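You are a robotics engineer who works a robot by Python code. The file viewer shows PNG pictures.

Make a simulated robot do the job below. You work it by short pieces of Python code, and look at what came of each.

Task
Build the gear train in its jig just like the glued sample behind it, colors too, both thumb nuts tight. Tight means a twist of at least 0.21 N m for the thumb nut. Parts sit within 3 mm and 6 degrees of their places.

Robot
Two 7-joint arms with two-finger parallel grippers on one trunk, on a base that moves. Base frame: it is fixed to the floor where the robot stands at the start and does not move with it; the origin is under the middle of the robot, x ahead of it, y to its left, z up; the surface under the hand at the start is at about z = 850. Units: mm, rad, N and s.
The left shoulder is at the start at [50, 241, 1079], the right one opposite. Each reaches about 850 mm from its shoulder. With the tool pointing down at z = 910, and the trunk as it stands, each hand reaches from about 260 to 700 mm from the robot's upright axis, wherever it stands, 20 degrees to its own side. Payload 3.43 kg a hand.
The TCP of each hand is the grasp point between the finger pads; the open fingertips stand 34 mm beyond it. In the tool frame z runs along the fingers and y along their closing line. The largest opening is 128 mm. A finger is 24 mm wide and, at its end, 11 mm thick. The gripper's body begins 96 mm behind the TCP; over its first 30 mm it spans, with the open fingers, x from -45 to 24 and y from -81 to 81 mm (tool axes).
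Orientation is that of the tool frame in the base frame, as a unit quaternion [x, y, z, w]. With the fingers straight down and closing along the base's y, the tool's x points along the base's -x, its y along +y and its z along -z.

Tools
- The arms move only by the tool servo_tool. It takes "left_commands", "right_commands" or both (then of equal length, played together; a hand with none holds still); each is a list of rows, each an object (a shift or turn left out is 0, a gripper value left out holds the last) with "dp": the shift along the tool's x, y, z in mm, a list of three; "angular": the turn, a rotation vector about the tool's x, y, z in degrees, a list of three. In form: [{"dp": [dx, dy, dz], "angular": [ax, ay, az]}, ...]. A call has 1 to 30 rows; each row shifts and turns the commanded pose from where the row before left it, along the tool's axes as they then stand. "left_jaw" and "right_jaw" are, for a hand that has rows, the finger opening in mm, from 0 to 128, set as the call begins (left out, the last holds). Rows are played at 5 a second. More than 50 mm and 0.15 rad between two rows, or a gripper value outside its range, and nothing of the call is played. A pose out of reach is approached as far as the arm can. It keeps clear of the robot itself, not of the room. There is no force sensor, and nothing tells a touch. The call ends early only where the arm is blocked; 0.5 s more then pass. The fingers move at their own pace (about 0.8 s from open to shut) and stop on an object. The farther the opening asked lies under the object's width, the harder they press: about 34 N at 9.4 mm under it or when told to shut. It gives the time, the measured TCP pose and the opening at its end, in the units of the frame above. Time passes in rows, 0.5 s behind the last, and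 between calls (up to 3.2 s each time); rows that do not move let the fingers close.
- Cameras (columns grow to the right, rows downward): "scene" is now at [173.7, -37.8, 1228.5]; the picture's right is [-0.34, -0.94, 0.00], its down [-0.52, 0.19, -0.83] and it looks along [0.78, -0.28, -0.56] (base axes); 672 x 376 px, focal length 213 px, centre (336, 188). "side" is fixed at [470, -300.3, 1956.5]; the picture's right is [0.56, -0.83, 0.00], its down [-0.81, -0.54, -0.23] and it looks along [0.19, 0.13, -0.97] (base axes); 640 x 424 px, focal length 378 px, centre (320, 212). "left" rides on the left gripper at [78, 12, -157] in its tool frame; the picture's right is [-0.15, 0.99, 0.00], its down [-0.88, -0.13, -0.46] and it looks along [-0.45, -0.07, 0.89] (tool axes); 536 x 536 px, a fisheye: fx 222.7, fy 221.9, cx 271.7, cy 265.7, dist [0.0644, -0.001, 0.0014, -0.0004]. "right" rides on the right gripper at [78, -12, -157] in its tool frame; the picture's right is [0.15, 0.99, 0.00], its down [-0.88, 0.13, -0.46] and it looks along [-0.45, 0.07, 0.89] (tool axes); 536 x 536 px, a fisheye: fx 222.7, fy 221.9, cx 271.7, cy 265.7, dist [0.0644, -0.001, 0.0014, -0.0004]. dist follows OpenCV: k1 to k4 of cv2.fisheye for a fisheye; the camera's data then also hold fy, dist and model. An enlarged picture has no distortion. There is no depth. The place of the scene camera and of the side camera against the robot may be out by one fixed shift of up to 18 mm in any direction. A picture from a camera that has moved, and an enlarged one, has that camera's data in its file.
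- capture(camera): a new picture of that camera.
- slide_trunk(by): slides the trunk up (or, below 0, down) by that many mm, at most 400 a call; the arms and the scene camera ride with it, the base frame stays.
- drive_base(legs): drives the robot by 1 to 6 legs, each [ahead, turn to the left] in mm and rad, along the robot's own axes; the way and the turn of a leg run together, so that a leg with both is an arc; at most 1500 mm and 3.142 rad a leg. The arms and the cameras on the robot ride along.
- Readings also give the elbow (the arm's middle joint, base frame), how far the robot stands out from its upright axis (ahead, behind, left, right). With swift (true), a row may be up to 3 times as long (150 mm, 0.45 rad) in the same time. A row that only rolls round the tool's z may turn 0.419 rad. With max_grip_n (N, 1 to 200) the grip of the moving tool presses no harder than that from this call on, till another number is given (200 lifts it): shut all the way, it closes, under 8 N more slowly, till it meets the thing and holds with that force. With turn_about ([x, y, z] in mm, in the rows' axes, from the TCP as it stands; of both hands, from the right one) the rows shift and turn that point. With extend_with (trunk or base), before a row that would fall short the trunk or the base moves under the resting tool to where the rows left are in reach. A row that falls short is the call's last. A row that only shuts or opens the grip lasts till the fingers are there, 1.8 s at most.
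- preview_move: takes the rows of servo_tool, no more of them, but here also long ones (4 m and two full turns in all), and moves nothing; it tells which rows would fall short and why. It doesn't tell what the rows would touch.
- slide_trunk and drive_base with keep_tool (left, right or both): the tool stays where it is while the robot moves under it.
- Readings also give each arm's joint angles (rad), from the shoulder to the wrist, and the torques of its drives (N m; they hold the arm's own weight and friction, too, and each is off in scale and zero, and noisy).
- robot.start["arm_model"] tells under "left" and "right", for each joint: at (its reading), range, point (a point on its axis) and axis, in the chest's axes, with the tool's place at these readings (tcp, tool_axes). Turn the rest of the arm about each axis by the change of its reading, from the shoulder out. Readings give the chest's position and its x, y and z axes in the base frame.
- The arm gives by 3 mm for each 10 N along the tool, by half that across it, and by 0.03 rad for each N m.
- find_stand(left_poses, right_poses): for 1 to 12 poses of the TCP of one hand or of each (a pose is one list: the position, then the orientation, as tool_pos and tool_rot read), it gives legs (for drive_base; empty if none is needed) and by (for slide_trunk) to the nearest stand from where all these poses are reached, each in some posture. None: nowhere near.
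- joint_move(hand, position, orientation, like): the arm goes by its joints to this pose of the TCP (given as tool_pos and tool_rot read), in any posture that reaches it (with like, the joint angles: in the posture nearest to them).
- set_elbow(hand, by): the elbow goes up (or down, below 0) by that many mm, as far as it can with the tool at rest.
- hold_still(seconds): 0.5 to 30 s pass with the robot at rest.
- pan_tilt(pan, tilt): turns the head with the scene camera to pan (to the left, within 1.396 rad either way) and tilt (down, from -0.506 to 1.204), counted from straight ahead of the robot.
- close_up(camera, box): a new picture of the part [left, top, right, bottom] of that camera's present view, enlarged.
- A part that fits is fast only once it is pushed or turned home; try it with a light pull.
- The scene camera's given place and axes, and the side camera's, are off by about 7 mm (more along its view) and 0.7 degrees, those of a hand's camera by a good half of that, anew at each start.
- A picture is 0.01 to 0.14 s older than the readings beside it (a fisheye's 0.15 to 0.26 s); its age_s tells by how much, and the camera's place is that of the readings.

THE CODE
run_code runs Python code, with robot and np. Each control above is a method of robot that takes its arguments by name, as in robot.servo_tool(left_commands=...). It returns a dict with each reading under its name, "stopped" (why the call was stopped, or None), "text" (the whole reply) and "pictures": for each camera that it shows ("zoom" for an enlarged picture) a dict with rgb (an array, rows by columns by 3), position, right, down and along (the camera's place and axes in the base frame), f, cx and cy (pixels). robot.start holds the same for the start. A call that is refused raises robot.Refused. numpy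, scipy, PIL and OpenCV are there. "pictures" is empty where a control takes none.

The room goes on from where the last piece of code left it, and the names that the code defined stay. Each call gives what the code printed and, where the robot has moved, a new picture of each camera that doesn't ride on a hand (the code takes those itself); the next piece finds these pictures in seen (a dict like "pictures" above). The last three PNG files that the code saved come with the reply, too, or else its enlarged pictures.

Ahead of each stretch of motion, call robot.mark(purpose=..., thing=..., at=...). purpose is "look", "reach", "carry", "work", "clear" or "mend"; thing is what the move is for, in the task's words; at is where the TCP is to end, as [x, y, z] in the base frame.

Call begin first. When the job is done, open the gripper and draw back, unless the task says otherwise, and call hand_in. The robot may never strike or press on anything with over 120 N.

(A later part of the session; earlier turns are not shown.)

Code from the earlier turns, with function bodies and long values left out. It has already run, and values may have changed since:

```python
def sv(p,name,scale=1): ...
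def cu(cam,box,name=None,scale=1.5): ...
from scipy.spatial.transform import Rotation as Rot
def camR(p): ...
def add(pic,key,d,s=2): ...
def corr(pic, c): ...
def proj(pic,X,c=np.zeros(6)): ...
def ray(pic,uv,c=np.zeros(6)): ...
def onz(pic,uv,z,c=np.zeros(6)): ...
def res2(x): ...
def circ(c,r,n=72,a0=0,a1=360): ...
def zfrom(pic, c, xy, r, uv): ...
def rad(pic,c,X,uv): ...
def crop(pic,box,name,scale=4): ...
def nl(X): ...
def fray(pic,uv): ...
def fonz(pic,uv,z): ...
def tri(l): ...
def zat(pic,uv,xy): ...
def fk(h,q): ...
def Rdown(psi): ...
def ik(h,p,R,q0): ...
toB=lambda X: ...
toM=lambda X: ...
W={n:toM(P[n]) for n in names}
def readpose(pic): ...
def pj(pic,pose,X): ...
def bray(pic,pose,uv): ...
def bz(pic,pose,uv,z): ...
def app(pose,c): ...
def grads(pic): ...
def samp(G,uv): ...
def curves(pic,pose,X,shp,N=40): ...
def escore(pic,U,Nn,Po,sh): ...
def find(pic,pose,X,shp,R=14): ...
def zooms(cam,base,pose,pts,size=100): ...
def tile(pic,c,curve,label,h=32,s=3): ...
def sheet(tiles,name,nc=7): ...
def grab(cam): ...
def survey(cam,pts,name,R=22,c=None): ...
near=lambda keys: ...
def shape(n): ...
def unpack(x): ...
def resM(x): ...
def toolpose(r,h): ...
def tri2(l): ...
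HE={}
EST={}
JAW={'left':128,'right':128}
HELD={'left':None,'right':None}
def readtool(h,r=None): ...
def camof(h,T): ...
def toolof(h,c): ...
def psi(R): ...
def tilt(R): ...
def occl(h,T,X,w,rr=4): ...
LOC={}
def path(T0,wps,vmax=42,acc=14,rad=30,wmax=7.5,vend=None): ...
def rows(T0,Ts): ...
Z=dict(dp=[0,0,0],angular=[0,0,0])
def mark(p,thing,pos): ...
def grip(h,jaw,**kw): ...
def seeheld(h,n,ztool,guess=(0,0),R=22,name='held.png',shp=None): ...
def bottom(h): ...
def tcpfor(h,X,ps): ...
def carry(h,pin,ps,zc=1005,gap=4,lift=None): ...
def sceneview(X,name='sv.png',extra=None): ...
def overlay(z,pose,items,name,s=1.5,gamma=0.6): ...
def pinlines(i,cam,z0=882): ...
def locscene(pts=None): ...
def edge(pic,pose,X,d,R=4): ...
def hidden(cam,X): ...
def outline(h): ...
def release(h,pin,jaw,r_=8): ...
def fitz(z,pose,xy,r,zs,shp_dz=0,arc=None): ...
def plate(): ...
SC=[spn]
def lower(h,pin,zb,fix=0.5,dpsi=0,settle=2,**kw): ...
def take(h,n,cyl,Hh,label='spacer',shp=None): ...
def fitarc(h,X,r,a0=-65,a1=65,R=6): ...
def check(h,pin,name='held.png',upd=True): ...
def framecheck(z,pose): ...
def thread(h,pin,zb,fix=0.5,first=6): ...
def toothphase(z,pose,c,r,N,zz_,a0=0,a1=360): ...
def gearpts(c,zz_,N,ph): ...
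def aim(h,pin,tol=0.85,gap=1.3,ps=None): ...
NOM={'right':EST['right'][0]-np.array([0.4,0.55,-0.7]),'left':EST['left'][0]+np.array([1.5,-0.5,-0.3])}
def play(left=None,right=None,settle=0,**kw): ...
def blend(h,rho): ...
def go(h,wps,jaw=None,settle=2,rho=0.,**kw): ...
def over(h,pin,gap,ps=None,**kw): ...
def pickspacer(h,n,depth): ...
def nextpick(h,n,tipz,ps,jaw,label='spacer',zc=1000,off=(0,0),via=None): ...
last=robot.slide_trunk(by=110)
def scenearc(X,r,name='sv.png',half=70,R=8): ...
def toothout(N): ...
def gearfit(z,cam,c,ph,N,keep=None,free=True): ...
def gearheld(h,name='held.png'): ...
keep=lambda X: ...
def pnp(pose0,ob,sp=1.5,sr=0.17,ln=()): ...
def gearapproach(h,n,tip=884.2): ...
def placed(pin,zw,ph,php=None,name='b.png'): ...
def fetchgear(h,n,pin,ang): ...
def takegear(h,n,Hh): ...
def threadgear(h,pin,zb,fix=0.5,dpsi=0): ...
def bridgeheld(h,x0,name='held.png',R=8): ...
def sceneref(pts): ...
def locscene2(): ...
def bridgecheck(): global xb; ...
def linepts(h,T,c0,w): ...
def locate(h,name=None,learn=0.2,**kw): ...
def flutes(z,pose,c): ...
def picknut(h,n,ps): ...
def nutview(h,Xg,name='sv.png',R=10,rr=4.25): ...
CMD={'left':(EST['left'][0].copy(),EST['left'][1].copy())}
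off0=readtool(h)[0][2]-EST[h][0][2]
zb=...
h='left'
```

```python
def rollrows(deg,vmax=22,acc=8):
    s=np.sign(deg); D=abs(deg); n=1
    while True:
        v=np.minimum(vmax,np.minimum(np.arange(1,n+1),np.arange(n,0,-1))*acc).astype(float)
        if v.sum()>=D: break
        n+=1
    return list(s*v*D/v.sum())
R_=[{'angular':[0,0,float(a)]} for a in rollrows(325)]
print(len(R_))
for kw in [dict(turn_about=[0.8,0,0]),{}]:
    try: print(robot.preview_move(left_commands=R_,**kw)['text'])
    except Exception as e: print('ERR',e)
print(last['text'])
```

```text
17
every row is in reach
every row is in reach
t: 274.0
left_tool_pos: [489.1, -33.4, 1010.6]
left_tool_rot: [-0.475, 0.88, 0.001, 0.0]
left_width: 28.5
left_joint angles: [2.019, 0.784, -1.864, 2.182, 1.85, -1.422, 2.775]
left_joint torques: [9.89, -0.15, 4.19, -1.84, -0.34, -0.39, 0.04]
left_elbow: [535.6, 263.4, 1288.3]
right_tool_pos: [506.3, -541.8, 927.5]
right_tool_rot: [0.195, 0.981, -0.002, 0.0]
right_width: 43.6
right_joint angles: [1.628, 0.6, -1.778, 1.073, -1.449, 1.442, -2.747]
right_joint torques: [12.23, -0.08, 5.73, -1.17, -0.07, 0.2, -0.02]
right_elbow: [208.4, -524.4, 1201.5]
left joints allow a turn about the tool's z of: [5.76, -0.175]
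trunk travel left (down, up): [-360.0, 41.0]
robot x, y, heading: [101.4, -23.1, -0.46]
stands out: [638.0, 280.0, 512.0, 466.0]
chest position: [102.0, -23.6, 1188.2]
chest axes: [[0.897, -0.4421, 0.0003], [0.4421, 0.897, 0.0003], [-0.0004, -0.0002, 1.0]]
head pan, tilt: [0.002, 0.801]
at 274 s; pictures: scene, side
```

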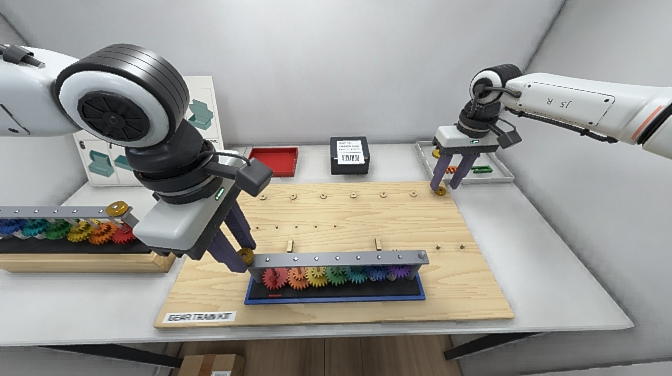

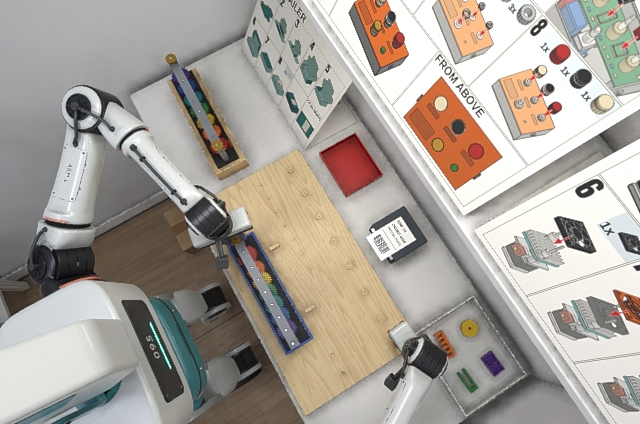

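```python
def roll(h,deg,about=None,jaw=None,settle=0,pre=[],post=[],vmax=22,acc=8,**kw):
    """clockwise from above for deg>0; keeps CMD/EST"""
    global last
    R_=list(pre)+[{'angular':[0,0,float(a)]} for a in rollrows(deg,vmax,acc)]+list(post)+[Z]*settle
    a={h+'_commands':R_}
    if about is not None: a['turn_about']=[float(about[0]),float(about[1]),0.]
    if jaw is not None: a[h+'_jaw']=jaw; JAW[h]=jaw
    last=robot.servo_tool(**a,**kw)
    p,R=CMD[h]; c=np.array([about[0],about[1],0.]) if about is not None else np.zeros(3)
    for r in R_:
        q=p+R@c+R@np.array(r.get('dp',[0,0,0.])); R=R@Rot.from_rotvec(np.radians(r.get('angular',[0,0,0.]))).as_matrix(); p=q-R@c
    NOM[h]=NOM[h]+p-CMD[h][0]; CMD[h]=(p,R); EST[h]=(p.copy(),R.copy()); T=readtool(h)
    print(' %s %d rows'%(h,len(R_)),'read',T[0],'off',T[0]-p,'psi %.2f cmd %.2f'%(psi(T[1]),psi(R)),'w',last[h+'_width'],'j7',last[h+'_joint angles'][6],'tq',last[h+'_joint torques'],'t',last['t'],last['stopped'])
    if last['stopped']: print(last['text'])
print(Z)
mark('work','thumb nut',CMD['left'][0]-[0,0,1])
roll('left',165,about=(0.8,0),settle=2)
e=check('left','P0')
z,pose=sceneview(W['P0']+[0,0,5])
```

```text
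{'dp': [0, 0, 0], 'angular': [0, 0, 0]}
 left 12 rows read [   0.44  148.93 1009.22] off [ 0.42 -0.34  0.87] psi 97.04 cmd 97.02 w 28.5 j7 -0.066 tq [9.77, -0.17, 4.64, -2.09, -0.72, 0.14, 0.04] t 276.5 None
left tcp [   0.52  148.92 1010.09] psi 97.12 tilt [0.02 0.18] | vs est [ 0.5  -0.35  1.74] | vs read [ 0.08 -0.01  0.87] | pts ['P1'] lines 7 px 0.08
 held nutA [ 0.88  0.01 25.35] score 3.4
 pin minus bottom [-0.24  0.34 11.21] part tilt [0.02 0.18]
at 277 s; pictures: scene, side, held.png, sv.png
```

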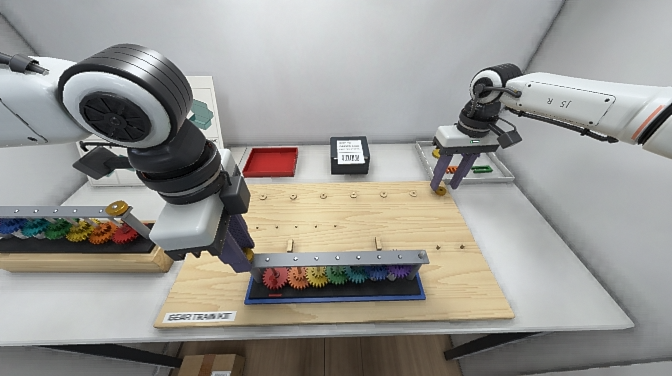

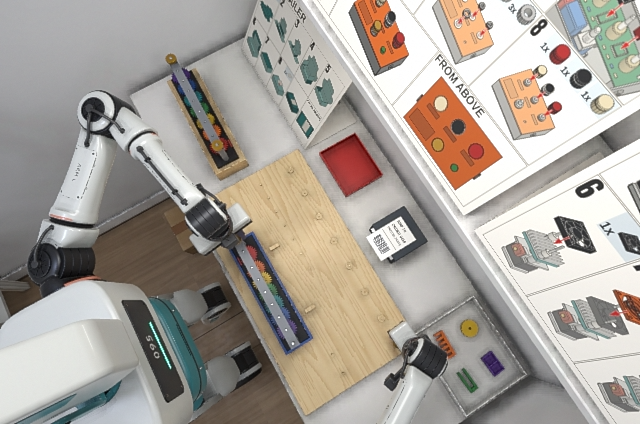

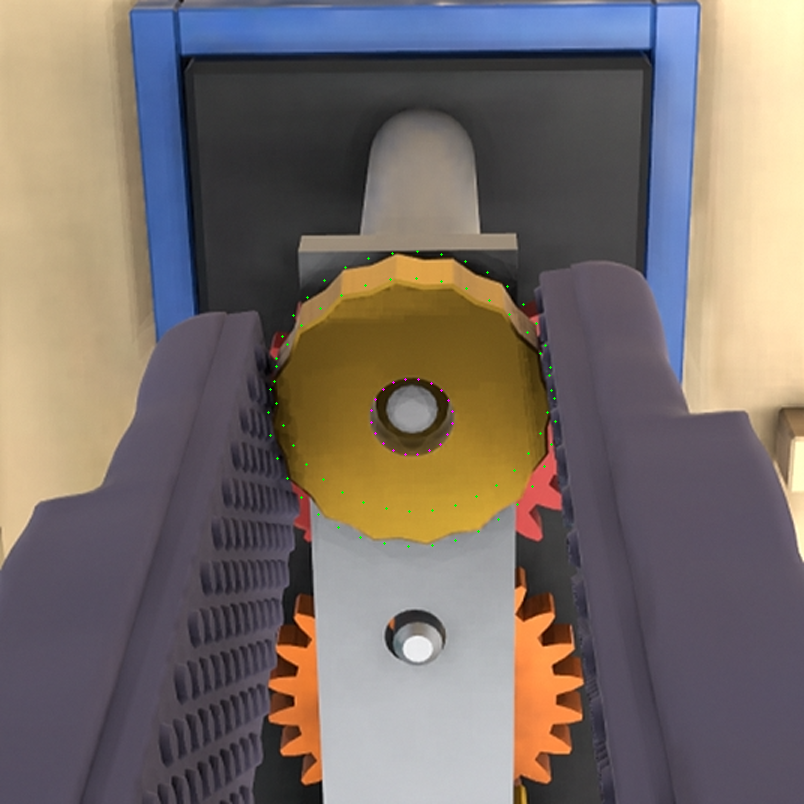

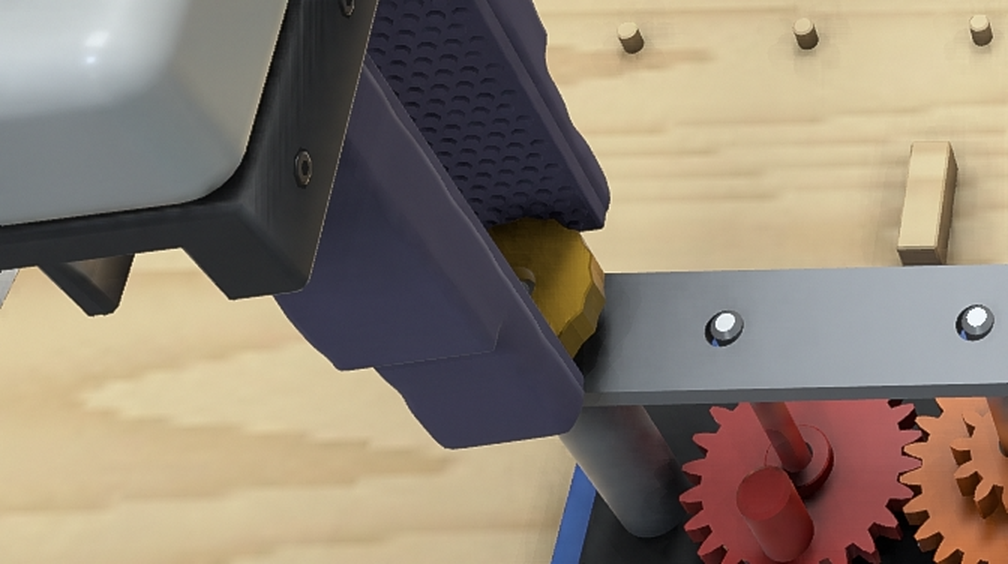

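```python
mark('work','thumb nut',CMD['left'][0]-[0,0,1])
roll('left',153,about=(0.8,0),settle=2,pre=[{'dp':[0,0,0.9],'angular':[0,0,7]}])
e=check('left','P0')
z,pose=sceneview(W['P0']+[0,0,5]); print(last["left joints allow a turn about the tool's z of"])
```

```text
left 12 rows read [  -0.09  151.67 1009.62] off [0.35 0.89 2.17] psi 297.22 cmd 297.02 w 28.5 j7 -2.841 tq [8.74, 0.1, 4.01, -0.79, -0.27, 0.11, 0.03] t 279.0 None
left tcp [  -0.31  150.94 1010.05] psi 297.33 tilt [0.03 0.  ] | vs est [0.13 0.16 2.6 ] | vs read [-0.22 -0.73  0.43] | pts ['P1', 'P2', 'P3', 'P4'] lines 41 px 0.08
 held nutA [ 0.82 -0.03 25.35] score 3.9
 pin minus bottom [ 0.08  0.04 11.26] part tilt [0.03 0.  ]
[0.175, -5.934]
at 279 s; pictures: scene, side, held.png, sv.png
```

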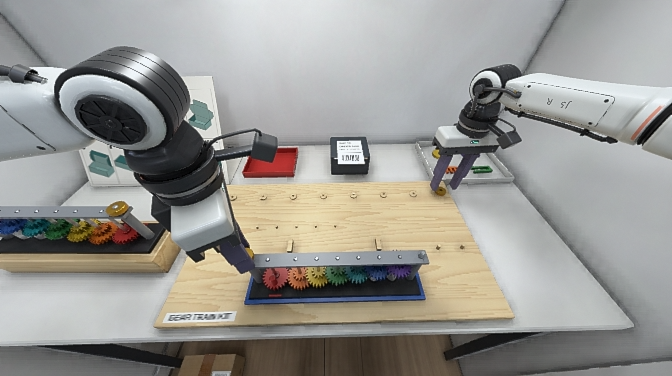

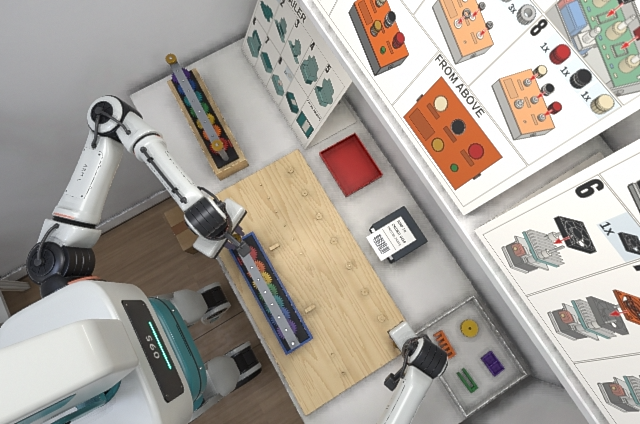

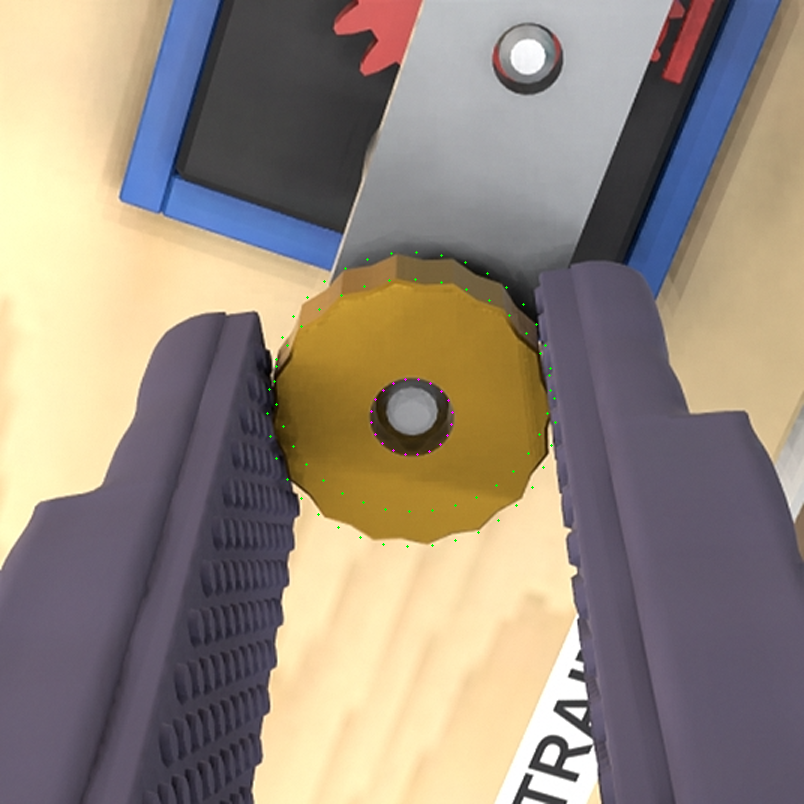

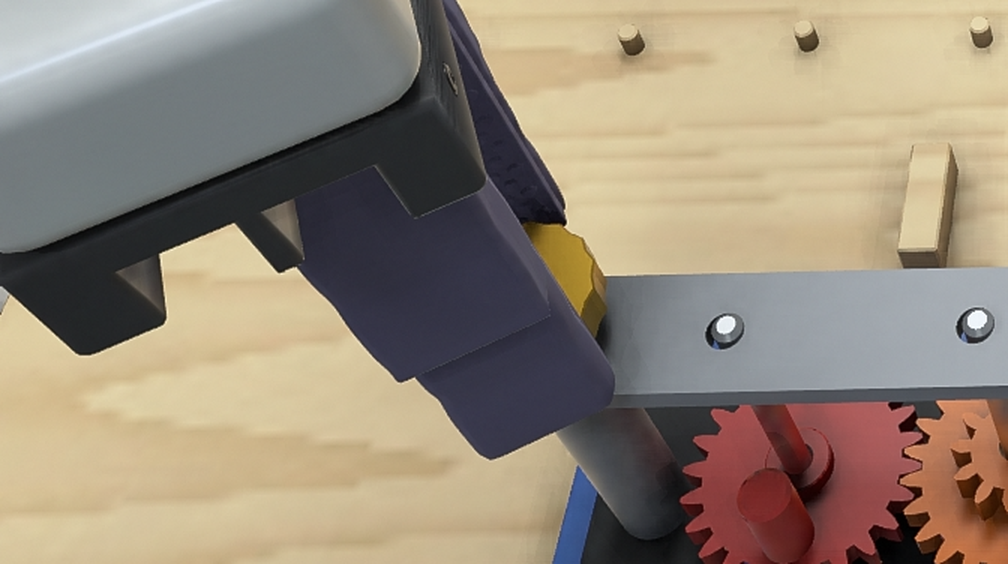

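```python
def studrel(h,name='held.png',R=10):
    """nut top (tool frame) and the stud's tip relative to it, from one hand picture"""
    H=HELD[h]; cam=HE[h]; z=LOC[h]['heldpic']; X=H['now']
    best=None
    for dz in np.arange(-3,4,0.05):
        U,Nn,Po=curves(z,cam,X+[0,0,dz],[(2.7,0,0)]); s=max(escore(z,U,Nn,Po,np.array([[a,0.] for a in(-1,-.5,0,.5,1)])))
        if best is None or s>best[0]: best=(s,dz)
    return best
print(shape('P0'))
HELD['left']['now']=np.array([0.82,-0.03,25.35]); print(studrel('left'))
```

```text
[(2.8, 0, 0), (3.85, -1.05, 0)]
(np.float64(5.049564717050177), np.float64(1.7499999999999831))
at 279 s; pictures: none, as the robot has not moved
```

```python
h='left'
mark('reach','thumb nut',np.r_[W['P0'][:2],1009])
dp=(np.r_[W['P0'][:2],1009.0]-CMD[h][0])@CMD[h][1]; print(dp)
roll(h,-319,jaw=38,pre=[Z,{'dp':[float(v) for v in dp],'angular':[0,0,-7]}],settle=0,vmax=23.5,acc=10)
T=locate(h); print(last["left joints allow a turn about the tool's z of"])
g=(np.r_[W['P0'][:2],984.7]-T[0])@T[1]; print('nut in tool',g)
top=seeheld(h,'nutA',g[2],g[:2],R=8,shp=[(4.25,0,0)]); HELD[h]['now']=top; print(studrel(h))
```

```text
[ 0.78 -0.31 -1.55]
 left 18 rows read [   0.97  151.07 1008.32] off [ 0.78  0.85 -0.68] psi 263.23 cmd 263.02 w 37.6 j7 2.794 tq [11.53, -0.12, 5.64, -2.32, 0.05, -0.1, 0.02] t 283.5 None
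left tcp [   1.57  150.25 1009.29] psi 262.05 tilt [-0.31  0.35] | vs est [1.38 0.02 0.29] | vs read [ 0.59 -0.82  0.97] | pts ['P1', 'P2', 'P3', 'P4'] lines 37 px 0.57
[5.76, -0.175]
nut in tool [ 0.35  1.21 24.6 ]
 held nutA [ 0.04  1.45 24.6 ] score 3.3
(np.float64(4.1622689299760065), np.float64(1.799999999999983))
at 284 s; pictures: scene, side, held.png
```

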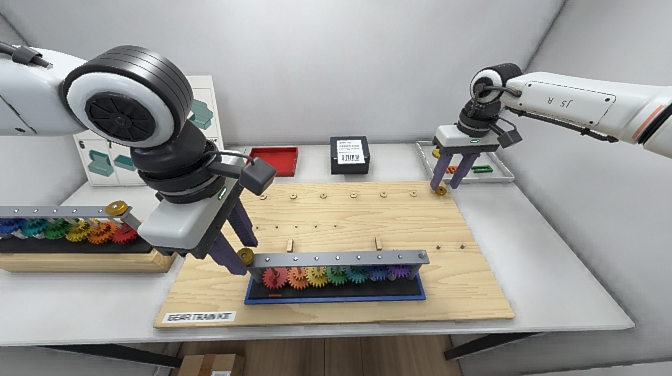

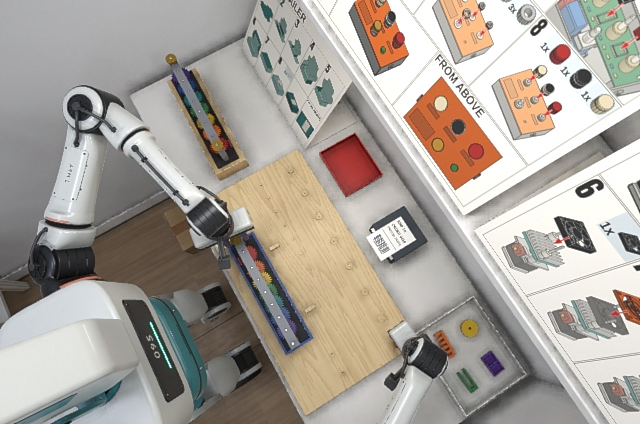

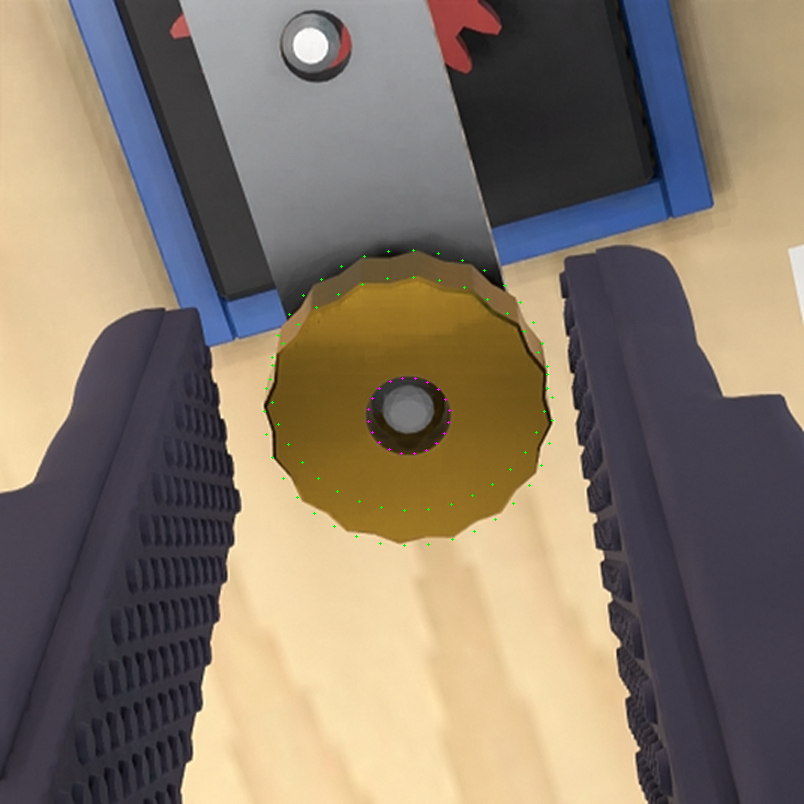

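```python
h='left'
mark('work','thumb nut',np.r_[W['P0'][:2],1008])
roll(h,319,jaw=24.5,pre=[{'dp':[0,0.6,0],'angular':[0,0,0]},Z,Z,{'dp':[0,0,1.3],'angular':[0,0,7]}],settle=1,vmax=23.5,acc=10)
def look(h,pin,ztop,name='held.png'):
    T=locate(h); g=(np.r_[W[pin][:2],ztop]-T[0])@T[1]
    top=seeheld(h,HELD[h]['n'],g[2],g[:2],R=8,shp=[(4.25,0,0)],name=name); HELD[h]['now']=top; s,dz=studrel(h)
    print(' nut in tool by model',g,' stud tip below nut top %.2f (score %.1f)'%(dz,s),'-> bottom %.2f'%(W[pin][2]+dz-13)); return dz
dz=look(h,'P0',983.3)
```

```text
left 21 rows read [   1.76  150.34 1007.72] off [2.17 0.04 0.02] psi 296.73 cmd 297.02 w 28.8 j7 -2.85 tq [12.13, 0.24, 6.79, -2.59, -0.77, -0.11, -0.01] t 288.4 None
left tcp [   3.06  150.09 1008.89] psi 297.24 tilt [-0.05  0.55] | vs est [ 3.47 -0.21  1.19] | vs read [ 1.3  -0.25  1.17] | pts ['P2'] lines 23 px 2.37
 held nutA [ 0.49  1.43 25.59] score 1.8
 nut in tool by model [-1.2   2.59 25.59]  stud tip below nut top 0.10 (score 2.3) -> bottom 970.06
at 288 s; pictures: scene, side, held.png
```

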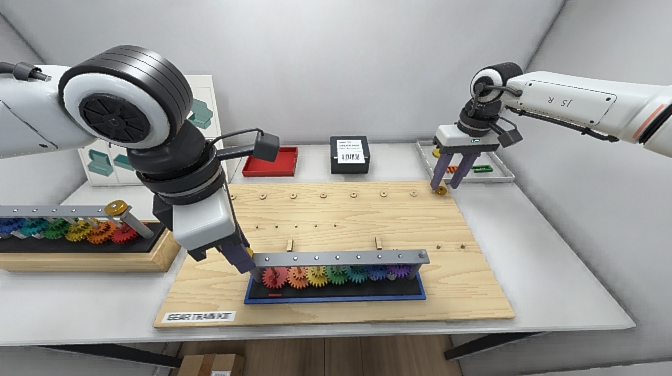

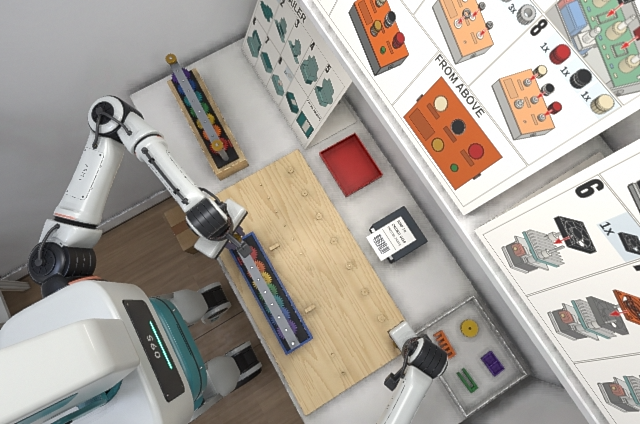

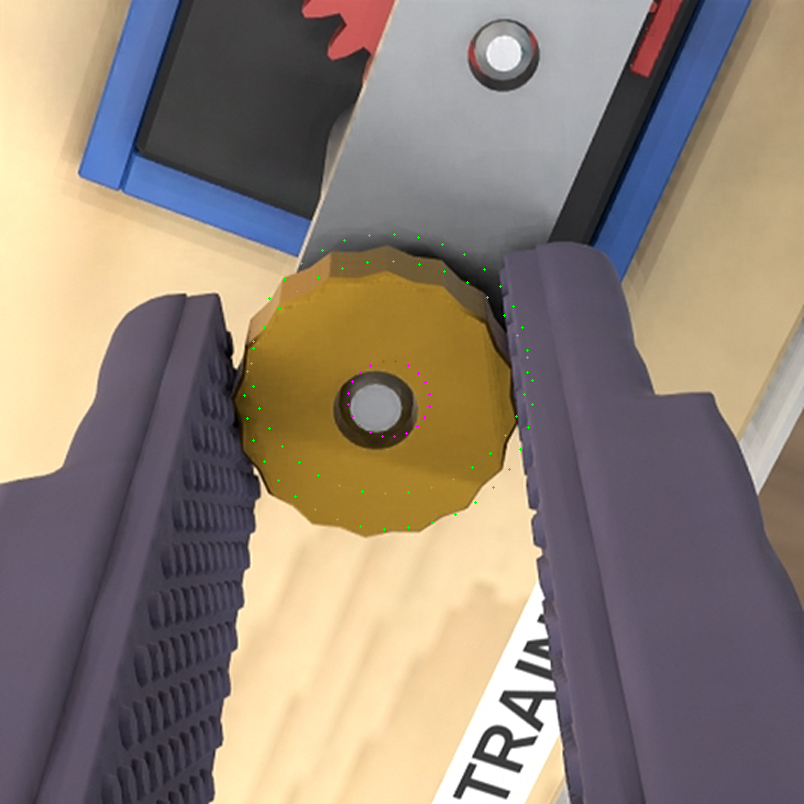

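```python
h='left'
EST[h]=readtool(h)
T=locate(h,name='loc.png')
top=seeheld(h,'nutA',25.0,(1.5,0),R=16,shp=[(4.25,0,0)]); HELD[h]['now']=top; print(studrel(h), 'nut in M',T[0]+T[1]@top)
z=cu('scene',[235,225,435,320],'c.png',2)
```

```text
left tcp [   3.26  150.11 1009.36] psi 297.16 tilt [-0.1   0.55] | vs est [ 1.49 -0.22  1.64] | vs read [ 1.49 -0.22  1.64] | pts ['P2'] lines 21 px 2.53
 held nutA [-0.3  -0.16 25.  ] score 3.5
(np.float64(5.0873136867143245), np.float64(0.5999999999999872)) nut in M [  3.22 150.69 984.36]
at 288 s; pictures: loc.png, held.png, c.png
```

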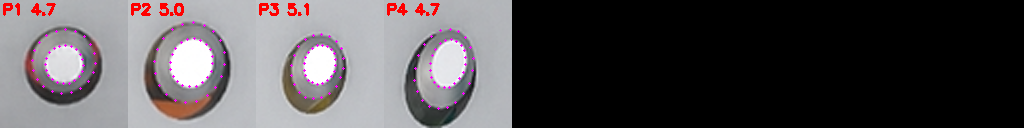

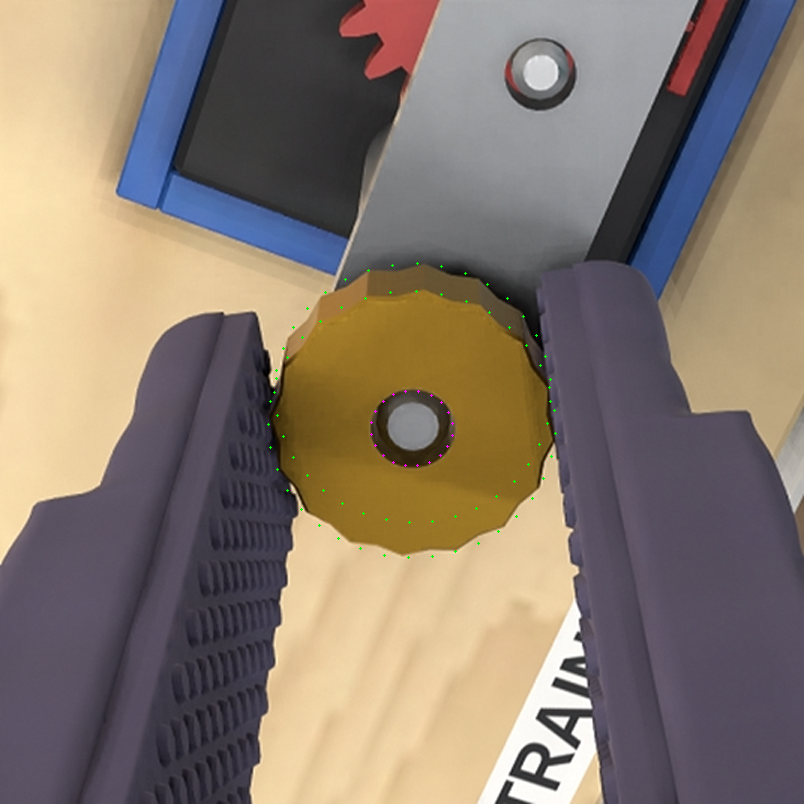

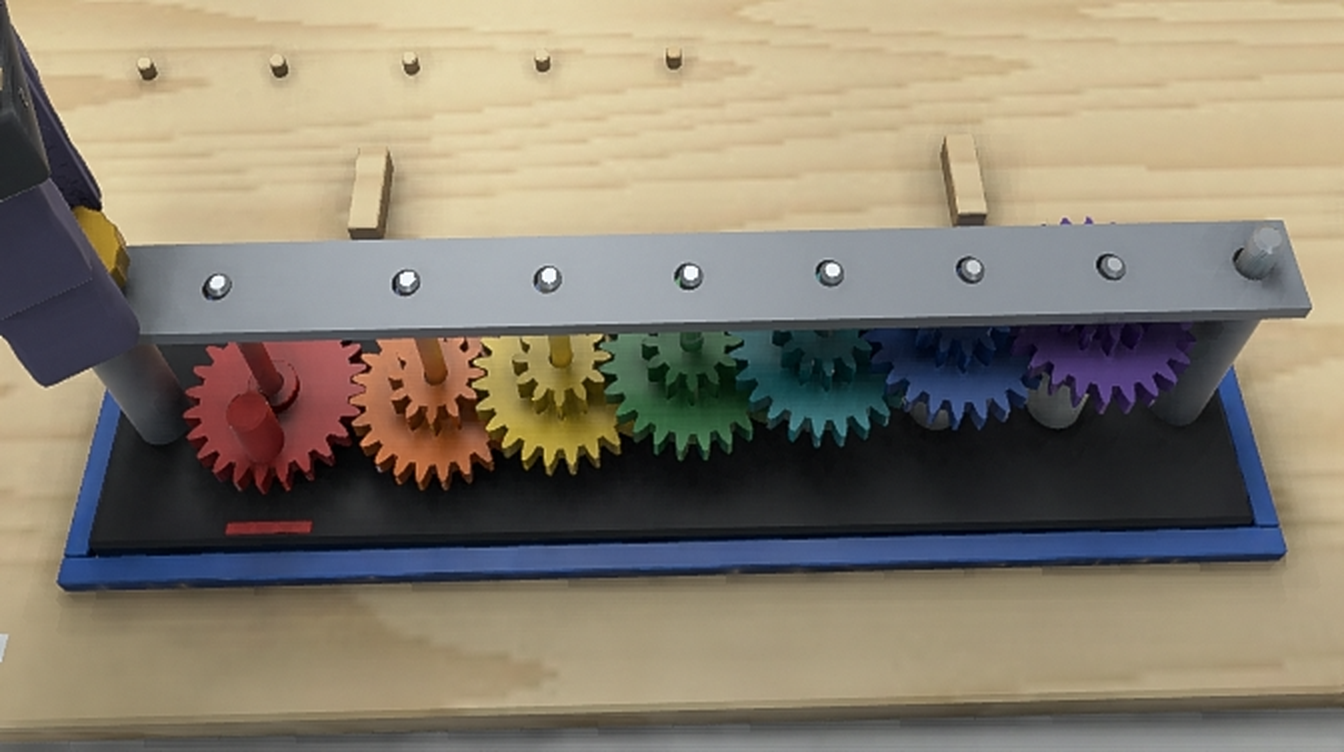

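```python
locscene2()
base=grab('scene'); cam=SC[0]
def scenepins(names=('P1','P2','P3','P4','P5','P6','P7'),R=22):
    base=grab('scene'); cam=SC[0]; ob={}
    for z,grp in zooms('scene',base,cam,{n:W[n] for n in names}):
        for n in grp:
            u,sc,cv=find(z,cam,W[n],shape(n),R); ob[n]=(z,u)
            print(n,'score %.1f'%sc,'px',u-pj(z,cam,W[n]),'at z=970',(bz(z,cam,u,970)-W[n])[:2])
    return ob
obs=scenepins()
```

```text
 head moved [-0.02  0.02 -1.67] lines 56 px 0.36
P1 score 5.3 px [-0.01 -0.26] at z=970 [0.08 0.02]
P2 score 5.4 px [-0.52 -0.64] at z=970 [0.2  0.17]
P3 score 5.2 px [-0.26 -0.26] at z=970 [0.08 0.08]
P4 score 5.4 px [-0.57 -0.57] at z=970 [0.18 0.16]
P5 score 5.3 px [-0.39 -0.39] at z=970 [0.12 0.1 ]
P6 score 5.0 px [-0.45 -0.63] at z=970 [0.19 0.1 ]
P7 score 4.4 px [-0.51 -0.39] at z=970 [0.12 0.12]
at 288 s; pictures: 1503_zoom.png, 1506_zoom.png, 1507_zoom.png
```

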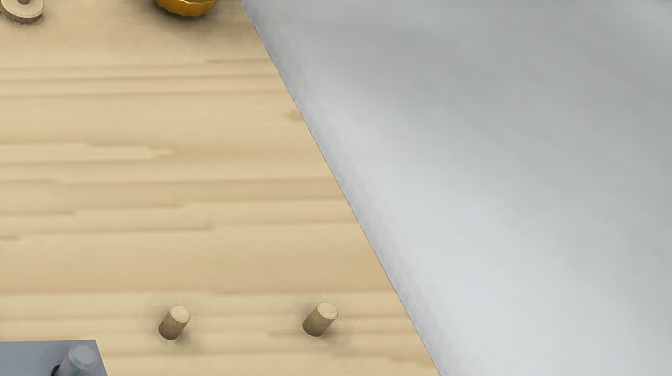

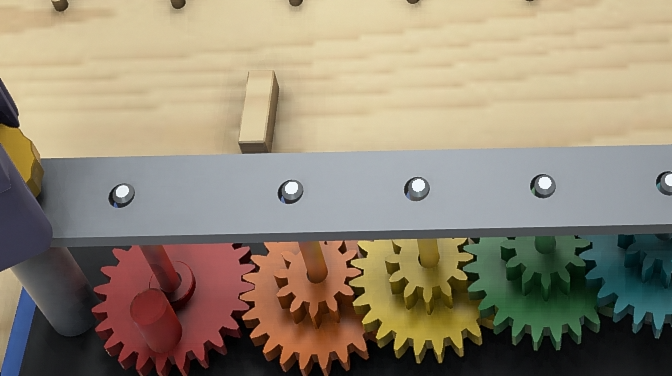

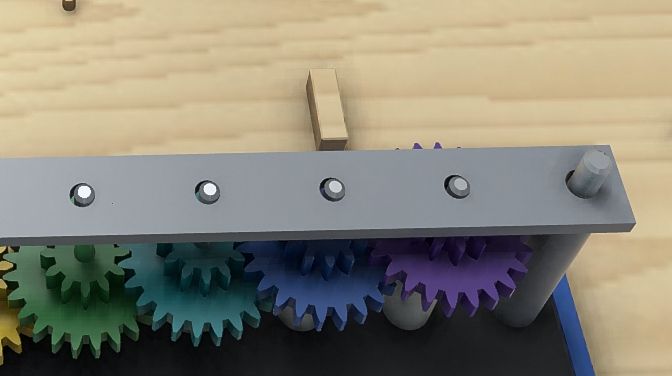

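```python
pnp.__defaults__=(3.0,1.0,())
EST[h]=(np.array([-1.,150.2,1008.5]),readtool(h)[1])
T=locate(h,name='loc.png'); print('read tilt',tilt(readtool(h)[1]),psi(readtool(h)[1]))
g=(np.r_[W['P0'][:2],983.5]-T[0])@T[1]; print(g)
top=seeheld(h,'nutA',g[2],(0,0),R=16,shp=[(4.25,0,0)]); HELD[h]['now']=top; print(studrel(h), 'nut in M',T[0]+T[1]@top)
print(last['text'])
```

```text
left tcp [  -0.01  150.71 1006.4 ] psi 299.26 tilt [-0.08 -0.37] | vs est [ 0.99  0.51 -2.1 ] | vs read [-1.77  0.37 -1.32] | pts ['P1', 'P2', 'P3'] lines 39 px 0.36
read tilt [-0.25  0.33] 296.7298528280263
[ 0.4  -0.04 22.9 ]
 held nutA [ 0.58  0.03 22.9 ] score 3.9
(np.float64(5.174890536285322), np.float64(0.5999999999999872)) nut in M [  0.21 150.04 983.5 ]
t: 288.4
left_tool_pos: [489.7, -34.9, 1007.1]
left_tool_rot: [0.715, -0.699, -0.003, -0.002]
left_width: 28.8
left_joint angles: [1.723, 0.803, -1.538, 2.18, 1.74, -1.632, -2.85]
left_joint torques: [12.13, 0.24, 6.79, -2.59, -0.77, -0.11, -0.01]
left_elbow: [548.8, 258.3, 1223.5]
right_tool_pos: [506.5, -541.6, 927.8]
right_tool_rot: [0.194, 0.981, -0.001, 0.0]
right_width: 43.6
right_joint angles: [1.632, 0.6, -1.778, 1.073, -1.447, 1.445, -2.747]
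right_joint torques: [12.59, -0.1, 5.68, -1.18, -0.06, 0.18, 0.01]
right_elbow: [209.6, -523.6, 1201.8]
left joints allow a turn about the tool's z of: [0.175, -5.934]
trunk travel left (down, up): [-360.0, 41.0]
robot x, y, heading: [101.3, -23.1, -0.46]
stands out: [638.0, 280.0, 510.0, 466.0]
chest position: [102.4, -23.3, 1186.7]
chest axes: [[0.897, -0.4421, 0.0002], [0.4421, 0.897, 0.0], [-0.0001, 0.0001, 1.0]]
head pan, tilt: [0.002, 0.801]
at 288 s; pictures: loc.png, held.png
```

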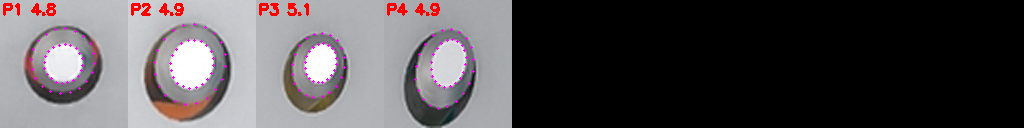

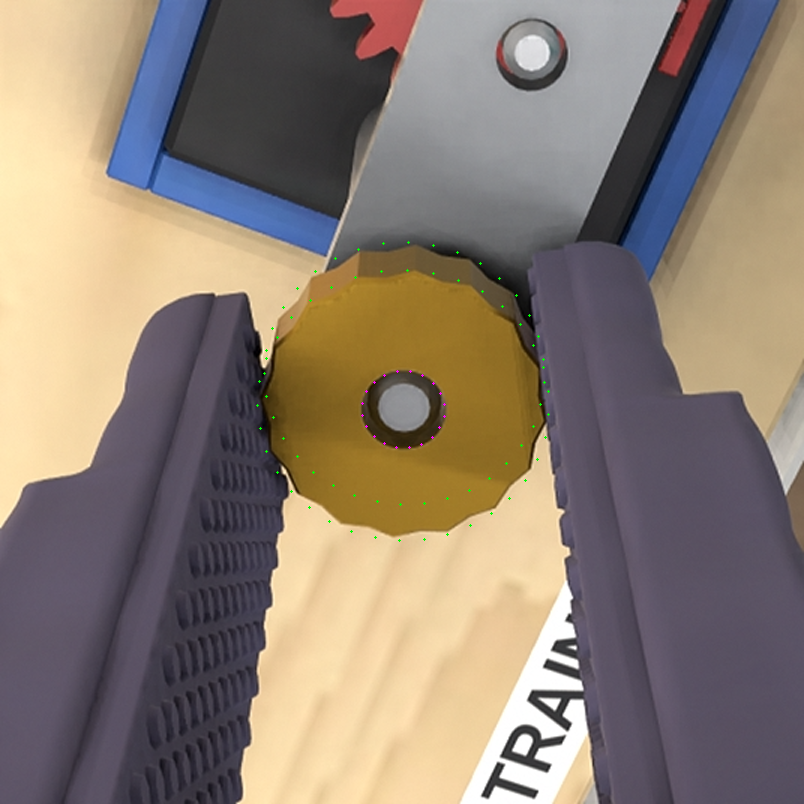

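```python
pnp.__defaults__=(2.0,0.3,())
def stroke(h,pin,ztcp,deg=326,back=326,jaw=24.5,xy=(0,0),settle=3,down=1.3):
    c=np.r_[W[pin][:2]+np.array(xy),ztcp]
    mark('reach','thumb nut',c)
    dp=(c-CMD[h][0])@CMD[h][1]
    roll(h,-(back-7),jaw=38,pre=[Z,{'dp':[float(v) for v in dp],'angular':[0,0,-7]}],vmax=23.5,acc=9)
    mark('work','thumb nut',c-[0,0,down])
    roll(h,deg-7,jaw=jaw,pre=[Z,Z,{'dp':[0,0,down],'angular':[0,0,7]}],settle=settle,vmax=23.5,acc=9)
def look(h,pin,ztop,name='held.png'):
    EST[h]=(np.r_[W[pin][:2],readtool(h)[0][2]+0.4],EST[h][1])
    T=locate(h); g=(np.r_[W[pin][:2],ztop]-T[0])@T[1]
    top=seeheld(h,HELD[h]['n'],g[2],(0,0),R=16,shp=[(4.25,0,0)],name=name); HELD[h]['now']=top; s,dz=studrel(h)
    print(' nut in tool by model',g,' stud tip below nut top %.2f (score %.1f)'%(dz,s),'-> bottom %.2f'%(W[pin][2]+dz-13)); return dz
stroke('left','P0',1008.0,xy=(-0.3,0))
dz=look('left','P0',982.45)
```

```text
left 18 rows read [   0.27  149.51 1009.42] off [ 0.38 -0.71  1.42] psi 262.92 cmd 263.02 w 37.8 j7 2.8 tq [11.19, -0.55, 5.23, -2.03, -0.14, -0.09, 0.08] t 292.7 None
 left 22 rows read [   0.48  148.84 1007.32] off [ 0.59 -1.38  0.62] psi 296.73 cmd 297.02 w 29.3 j7 -2.845 tq [9.79, 0.35, 4.59, -0.62, 0.38, -0.51, 0.05] t 297.6 None
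left tcp [   0.22  149.71 1007.4 ] psi 296.72 tilt [ 0.31 -0.03] | vs est [ 0.03 -0.51 -0.32] | vs read [-0.27  0.87  0.08] | pts ['P1', 'P2', 'P3', 'P4'] lines 40 px 0.08
 held nutA [-0.54 -0.14 24.94] score 3.3
 nut in tool by model [-0.54 -0.09 24.94]  stud tip below nut top -0.50 (score 4.4) -> bottom 969.46
at 298 s; pictures: scene, side, held.png
```

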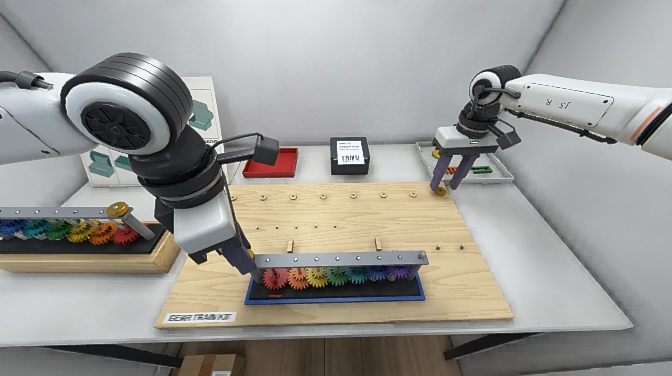

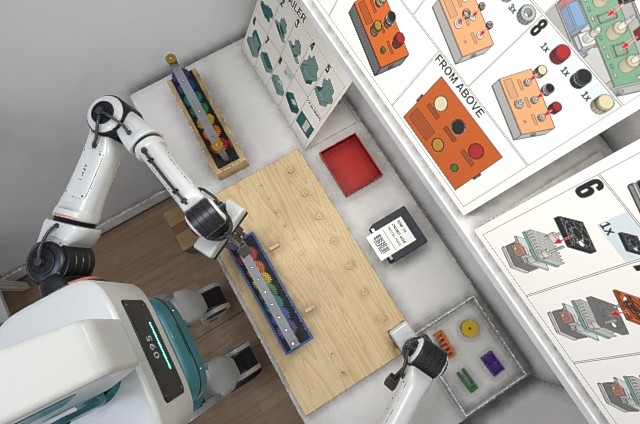

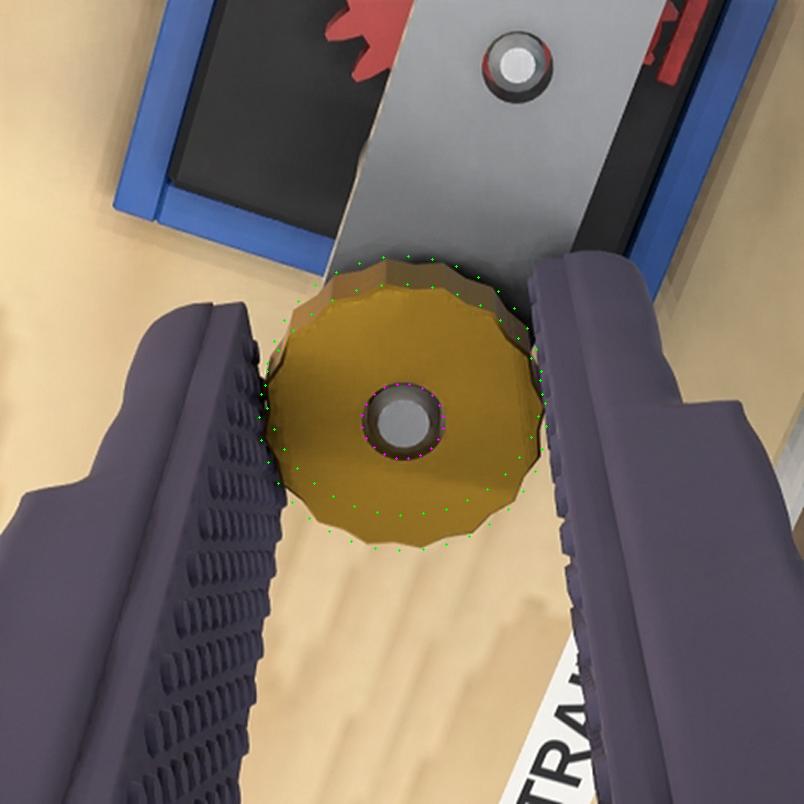

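```python
stroke('left','P0',1007.0,xy=(-0.3,0.2))
dz=look('left','P0',981.3)
```

```text
left 18 rows read [   0.47  150.5  1006.92] off [ 0.58  0.07 -0.08] psi 262.92 cmd 263.02 w 38.3 j7 2.801 tq [11.05, -0.77, 5.6, -1.83, -0.05, -0.02, 0.03] t 301.8 None
 left 22 rows read [   0.37  150.23 1006.62] off [ 0.49 -0.19  0.92] psi 296.89 cmd 297.02 w 28.8 j7 -2.848 tq [10.45, 1.11, 4.67, -1.18, -0.3, -0.67, 0.04] t 306.8 None
left tcp [  -0.08  150.48 1005.85] psi 296.85 tilt [-0.05  0.19] | vs est [-0.27  0.26 -1.17] | vs read [-0.45  0.25 -0.77] | pts ['P1', 'P2', 'P3', 'P4'] lines 40 px 0.09
 held nutA [ 0.27 -0.06 24.55] score 3.2
 nut in tool by model [ 0.43 -0.11 24.55]  stud tip below nut top -1.50 (score 3.7) -> bottom 968.46
at 307 s; pictures: scene, side, held.png
```

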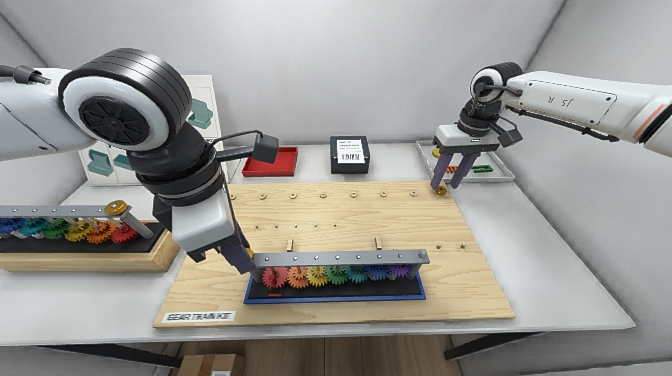

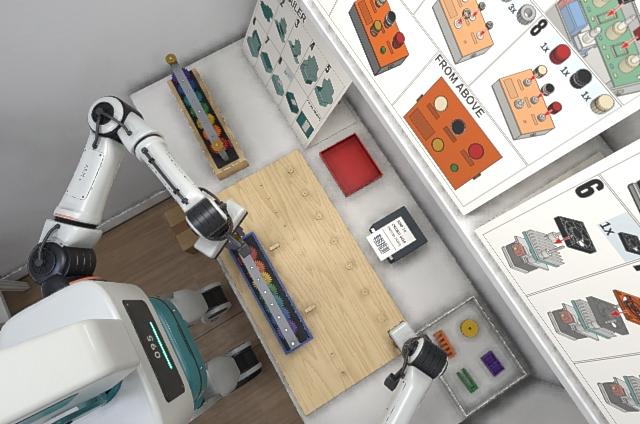

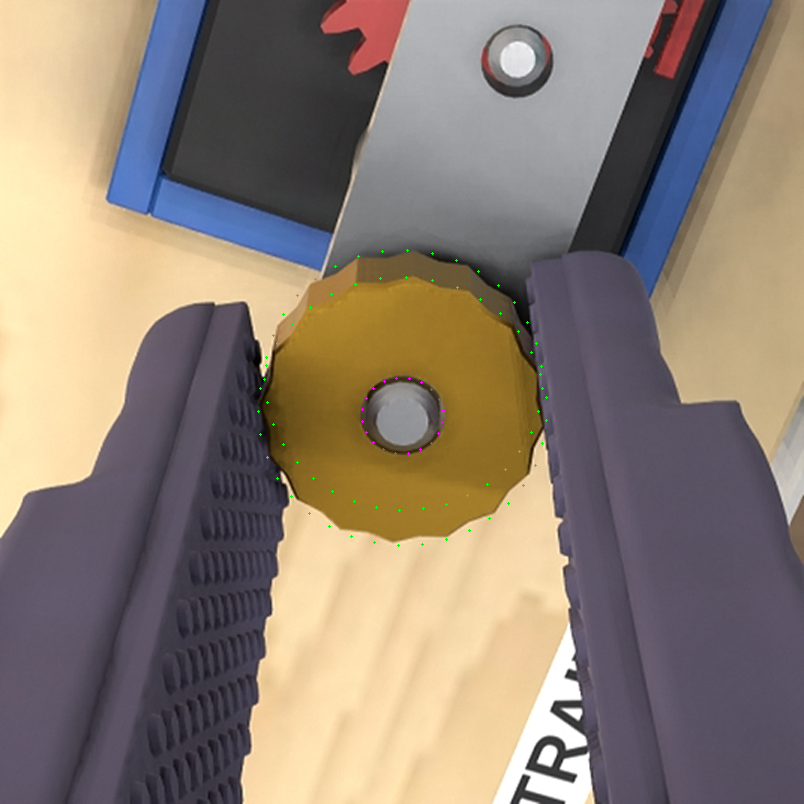

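```python
def flute(h):
    z=LOC[h]['heldpic']; X=HELD[h]['now']; cam=HE[h]; best=[]
    for N in (16,):
        sc=[]
        phs=np.arange(0,360/N,0.5)
        for ph in phs:
            a=np.radians(ph+np.arange(N+1)*360/N); V=np.stack([14.75*np.cos(a),14.75*np.sin(a),0*a],1)+X
            am=(a[1:]+a[:-1])/2; Mi=np.stack([14.2*np.cos(am),14.2*np.sin(am),0*am],1)+X
            U=[];Nn=[]
            for k in range(N):
                if abs(np.sin(am[k]))>0.8: continue
                for A,B in((V[k],Mi[k]),(Mi[k],V[k+1])):
                    pa,pb=pj(z,cam,A),pj(z,cam,B); t=(pb-pa)/np.linalg.norm(pb-pa)
                    for s in(0.15,.5,.85): U.append(pa+(pb-pa)*s); Nn.append([t[1],-t[0]])
            sc.append(escore(z,np.array(U),np.array(Nn),np.zeros(len(U)),np.zeros((1,2)))[0])
        sc=np.array(sc); c=(sc*np.exp(1j*np.radians(phs*N))).sum()
        return np.degrees(np.angle(c))/N%(360/N),sc.max(),sc.min()
print(flute('left'))
stroke('left','P0',1006.3,xy=(-0.3,0.2),deg=85,back=292.5,down=0.6)
dz=look('left','P0',981.0); print(flute('left'))
```

```text
(np.float64(12.309830812008277), np.float64(3.4023158334161407), np.float64(2.0123515578372664))
 left 16 rows read [   0.96  150.62 1005.32] off [ 1.08  0.2  -0.98] psi 229.67 cmd 229.52 w 37.9 j7 2.231 tq [11.11, -0.18, 5.4, -1.41, -0.11, 0.05, 0.07] t 310.9 None
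 left 12 rows read [   0.74  150.85 1004.92] off [ 0.86  0.43 -0.78] psi 144.25 cmd 144.52 w 28.8 j7 0.747 tq [10.43, 0.02, 4.56, -1.63, -0.3, -0.64, 0.09] t 313.6 None
left tcp [   0.56  149.96 1005.32] psi 144.24 tilt [0.02 0.08] | vs est [ 0.37 -0.26  0.  ] | vs read [-0.19 -0.89  0.4 ] | pts ['P0'] lines 0 px 0.00
 held nutA [ 0.4   0.08 24.32] score 5.7
 nut in tool by model [ 0.44 -0.03 24.32]  stud tip below nut top -1.90 (score 6.7) -> bottom 968.06
(np.float64(12.374894372958614), np.float64(3.0024912248925233), np.float64(2.1708765639879375))
at 314 s; pictures: scene, side, held.png
```

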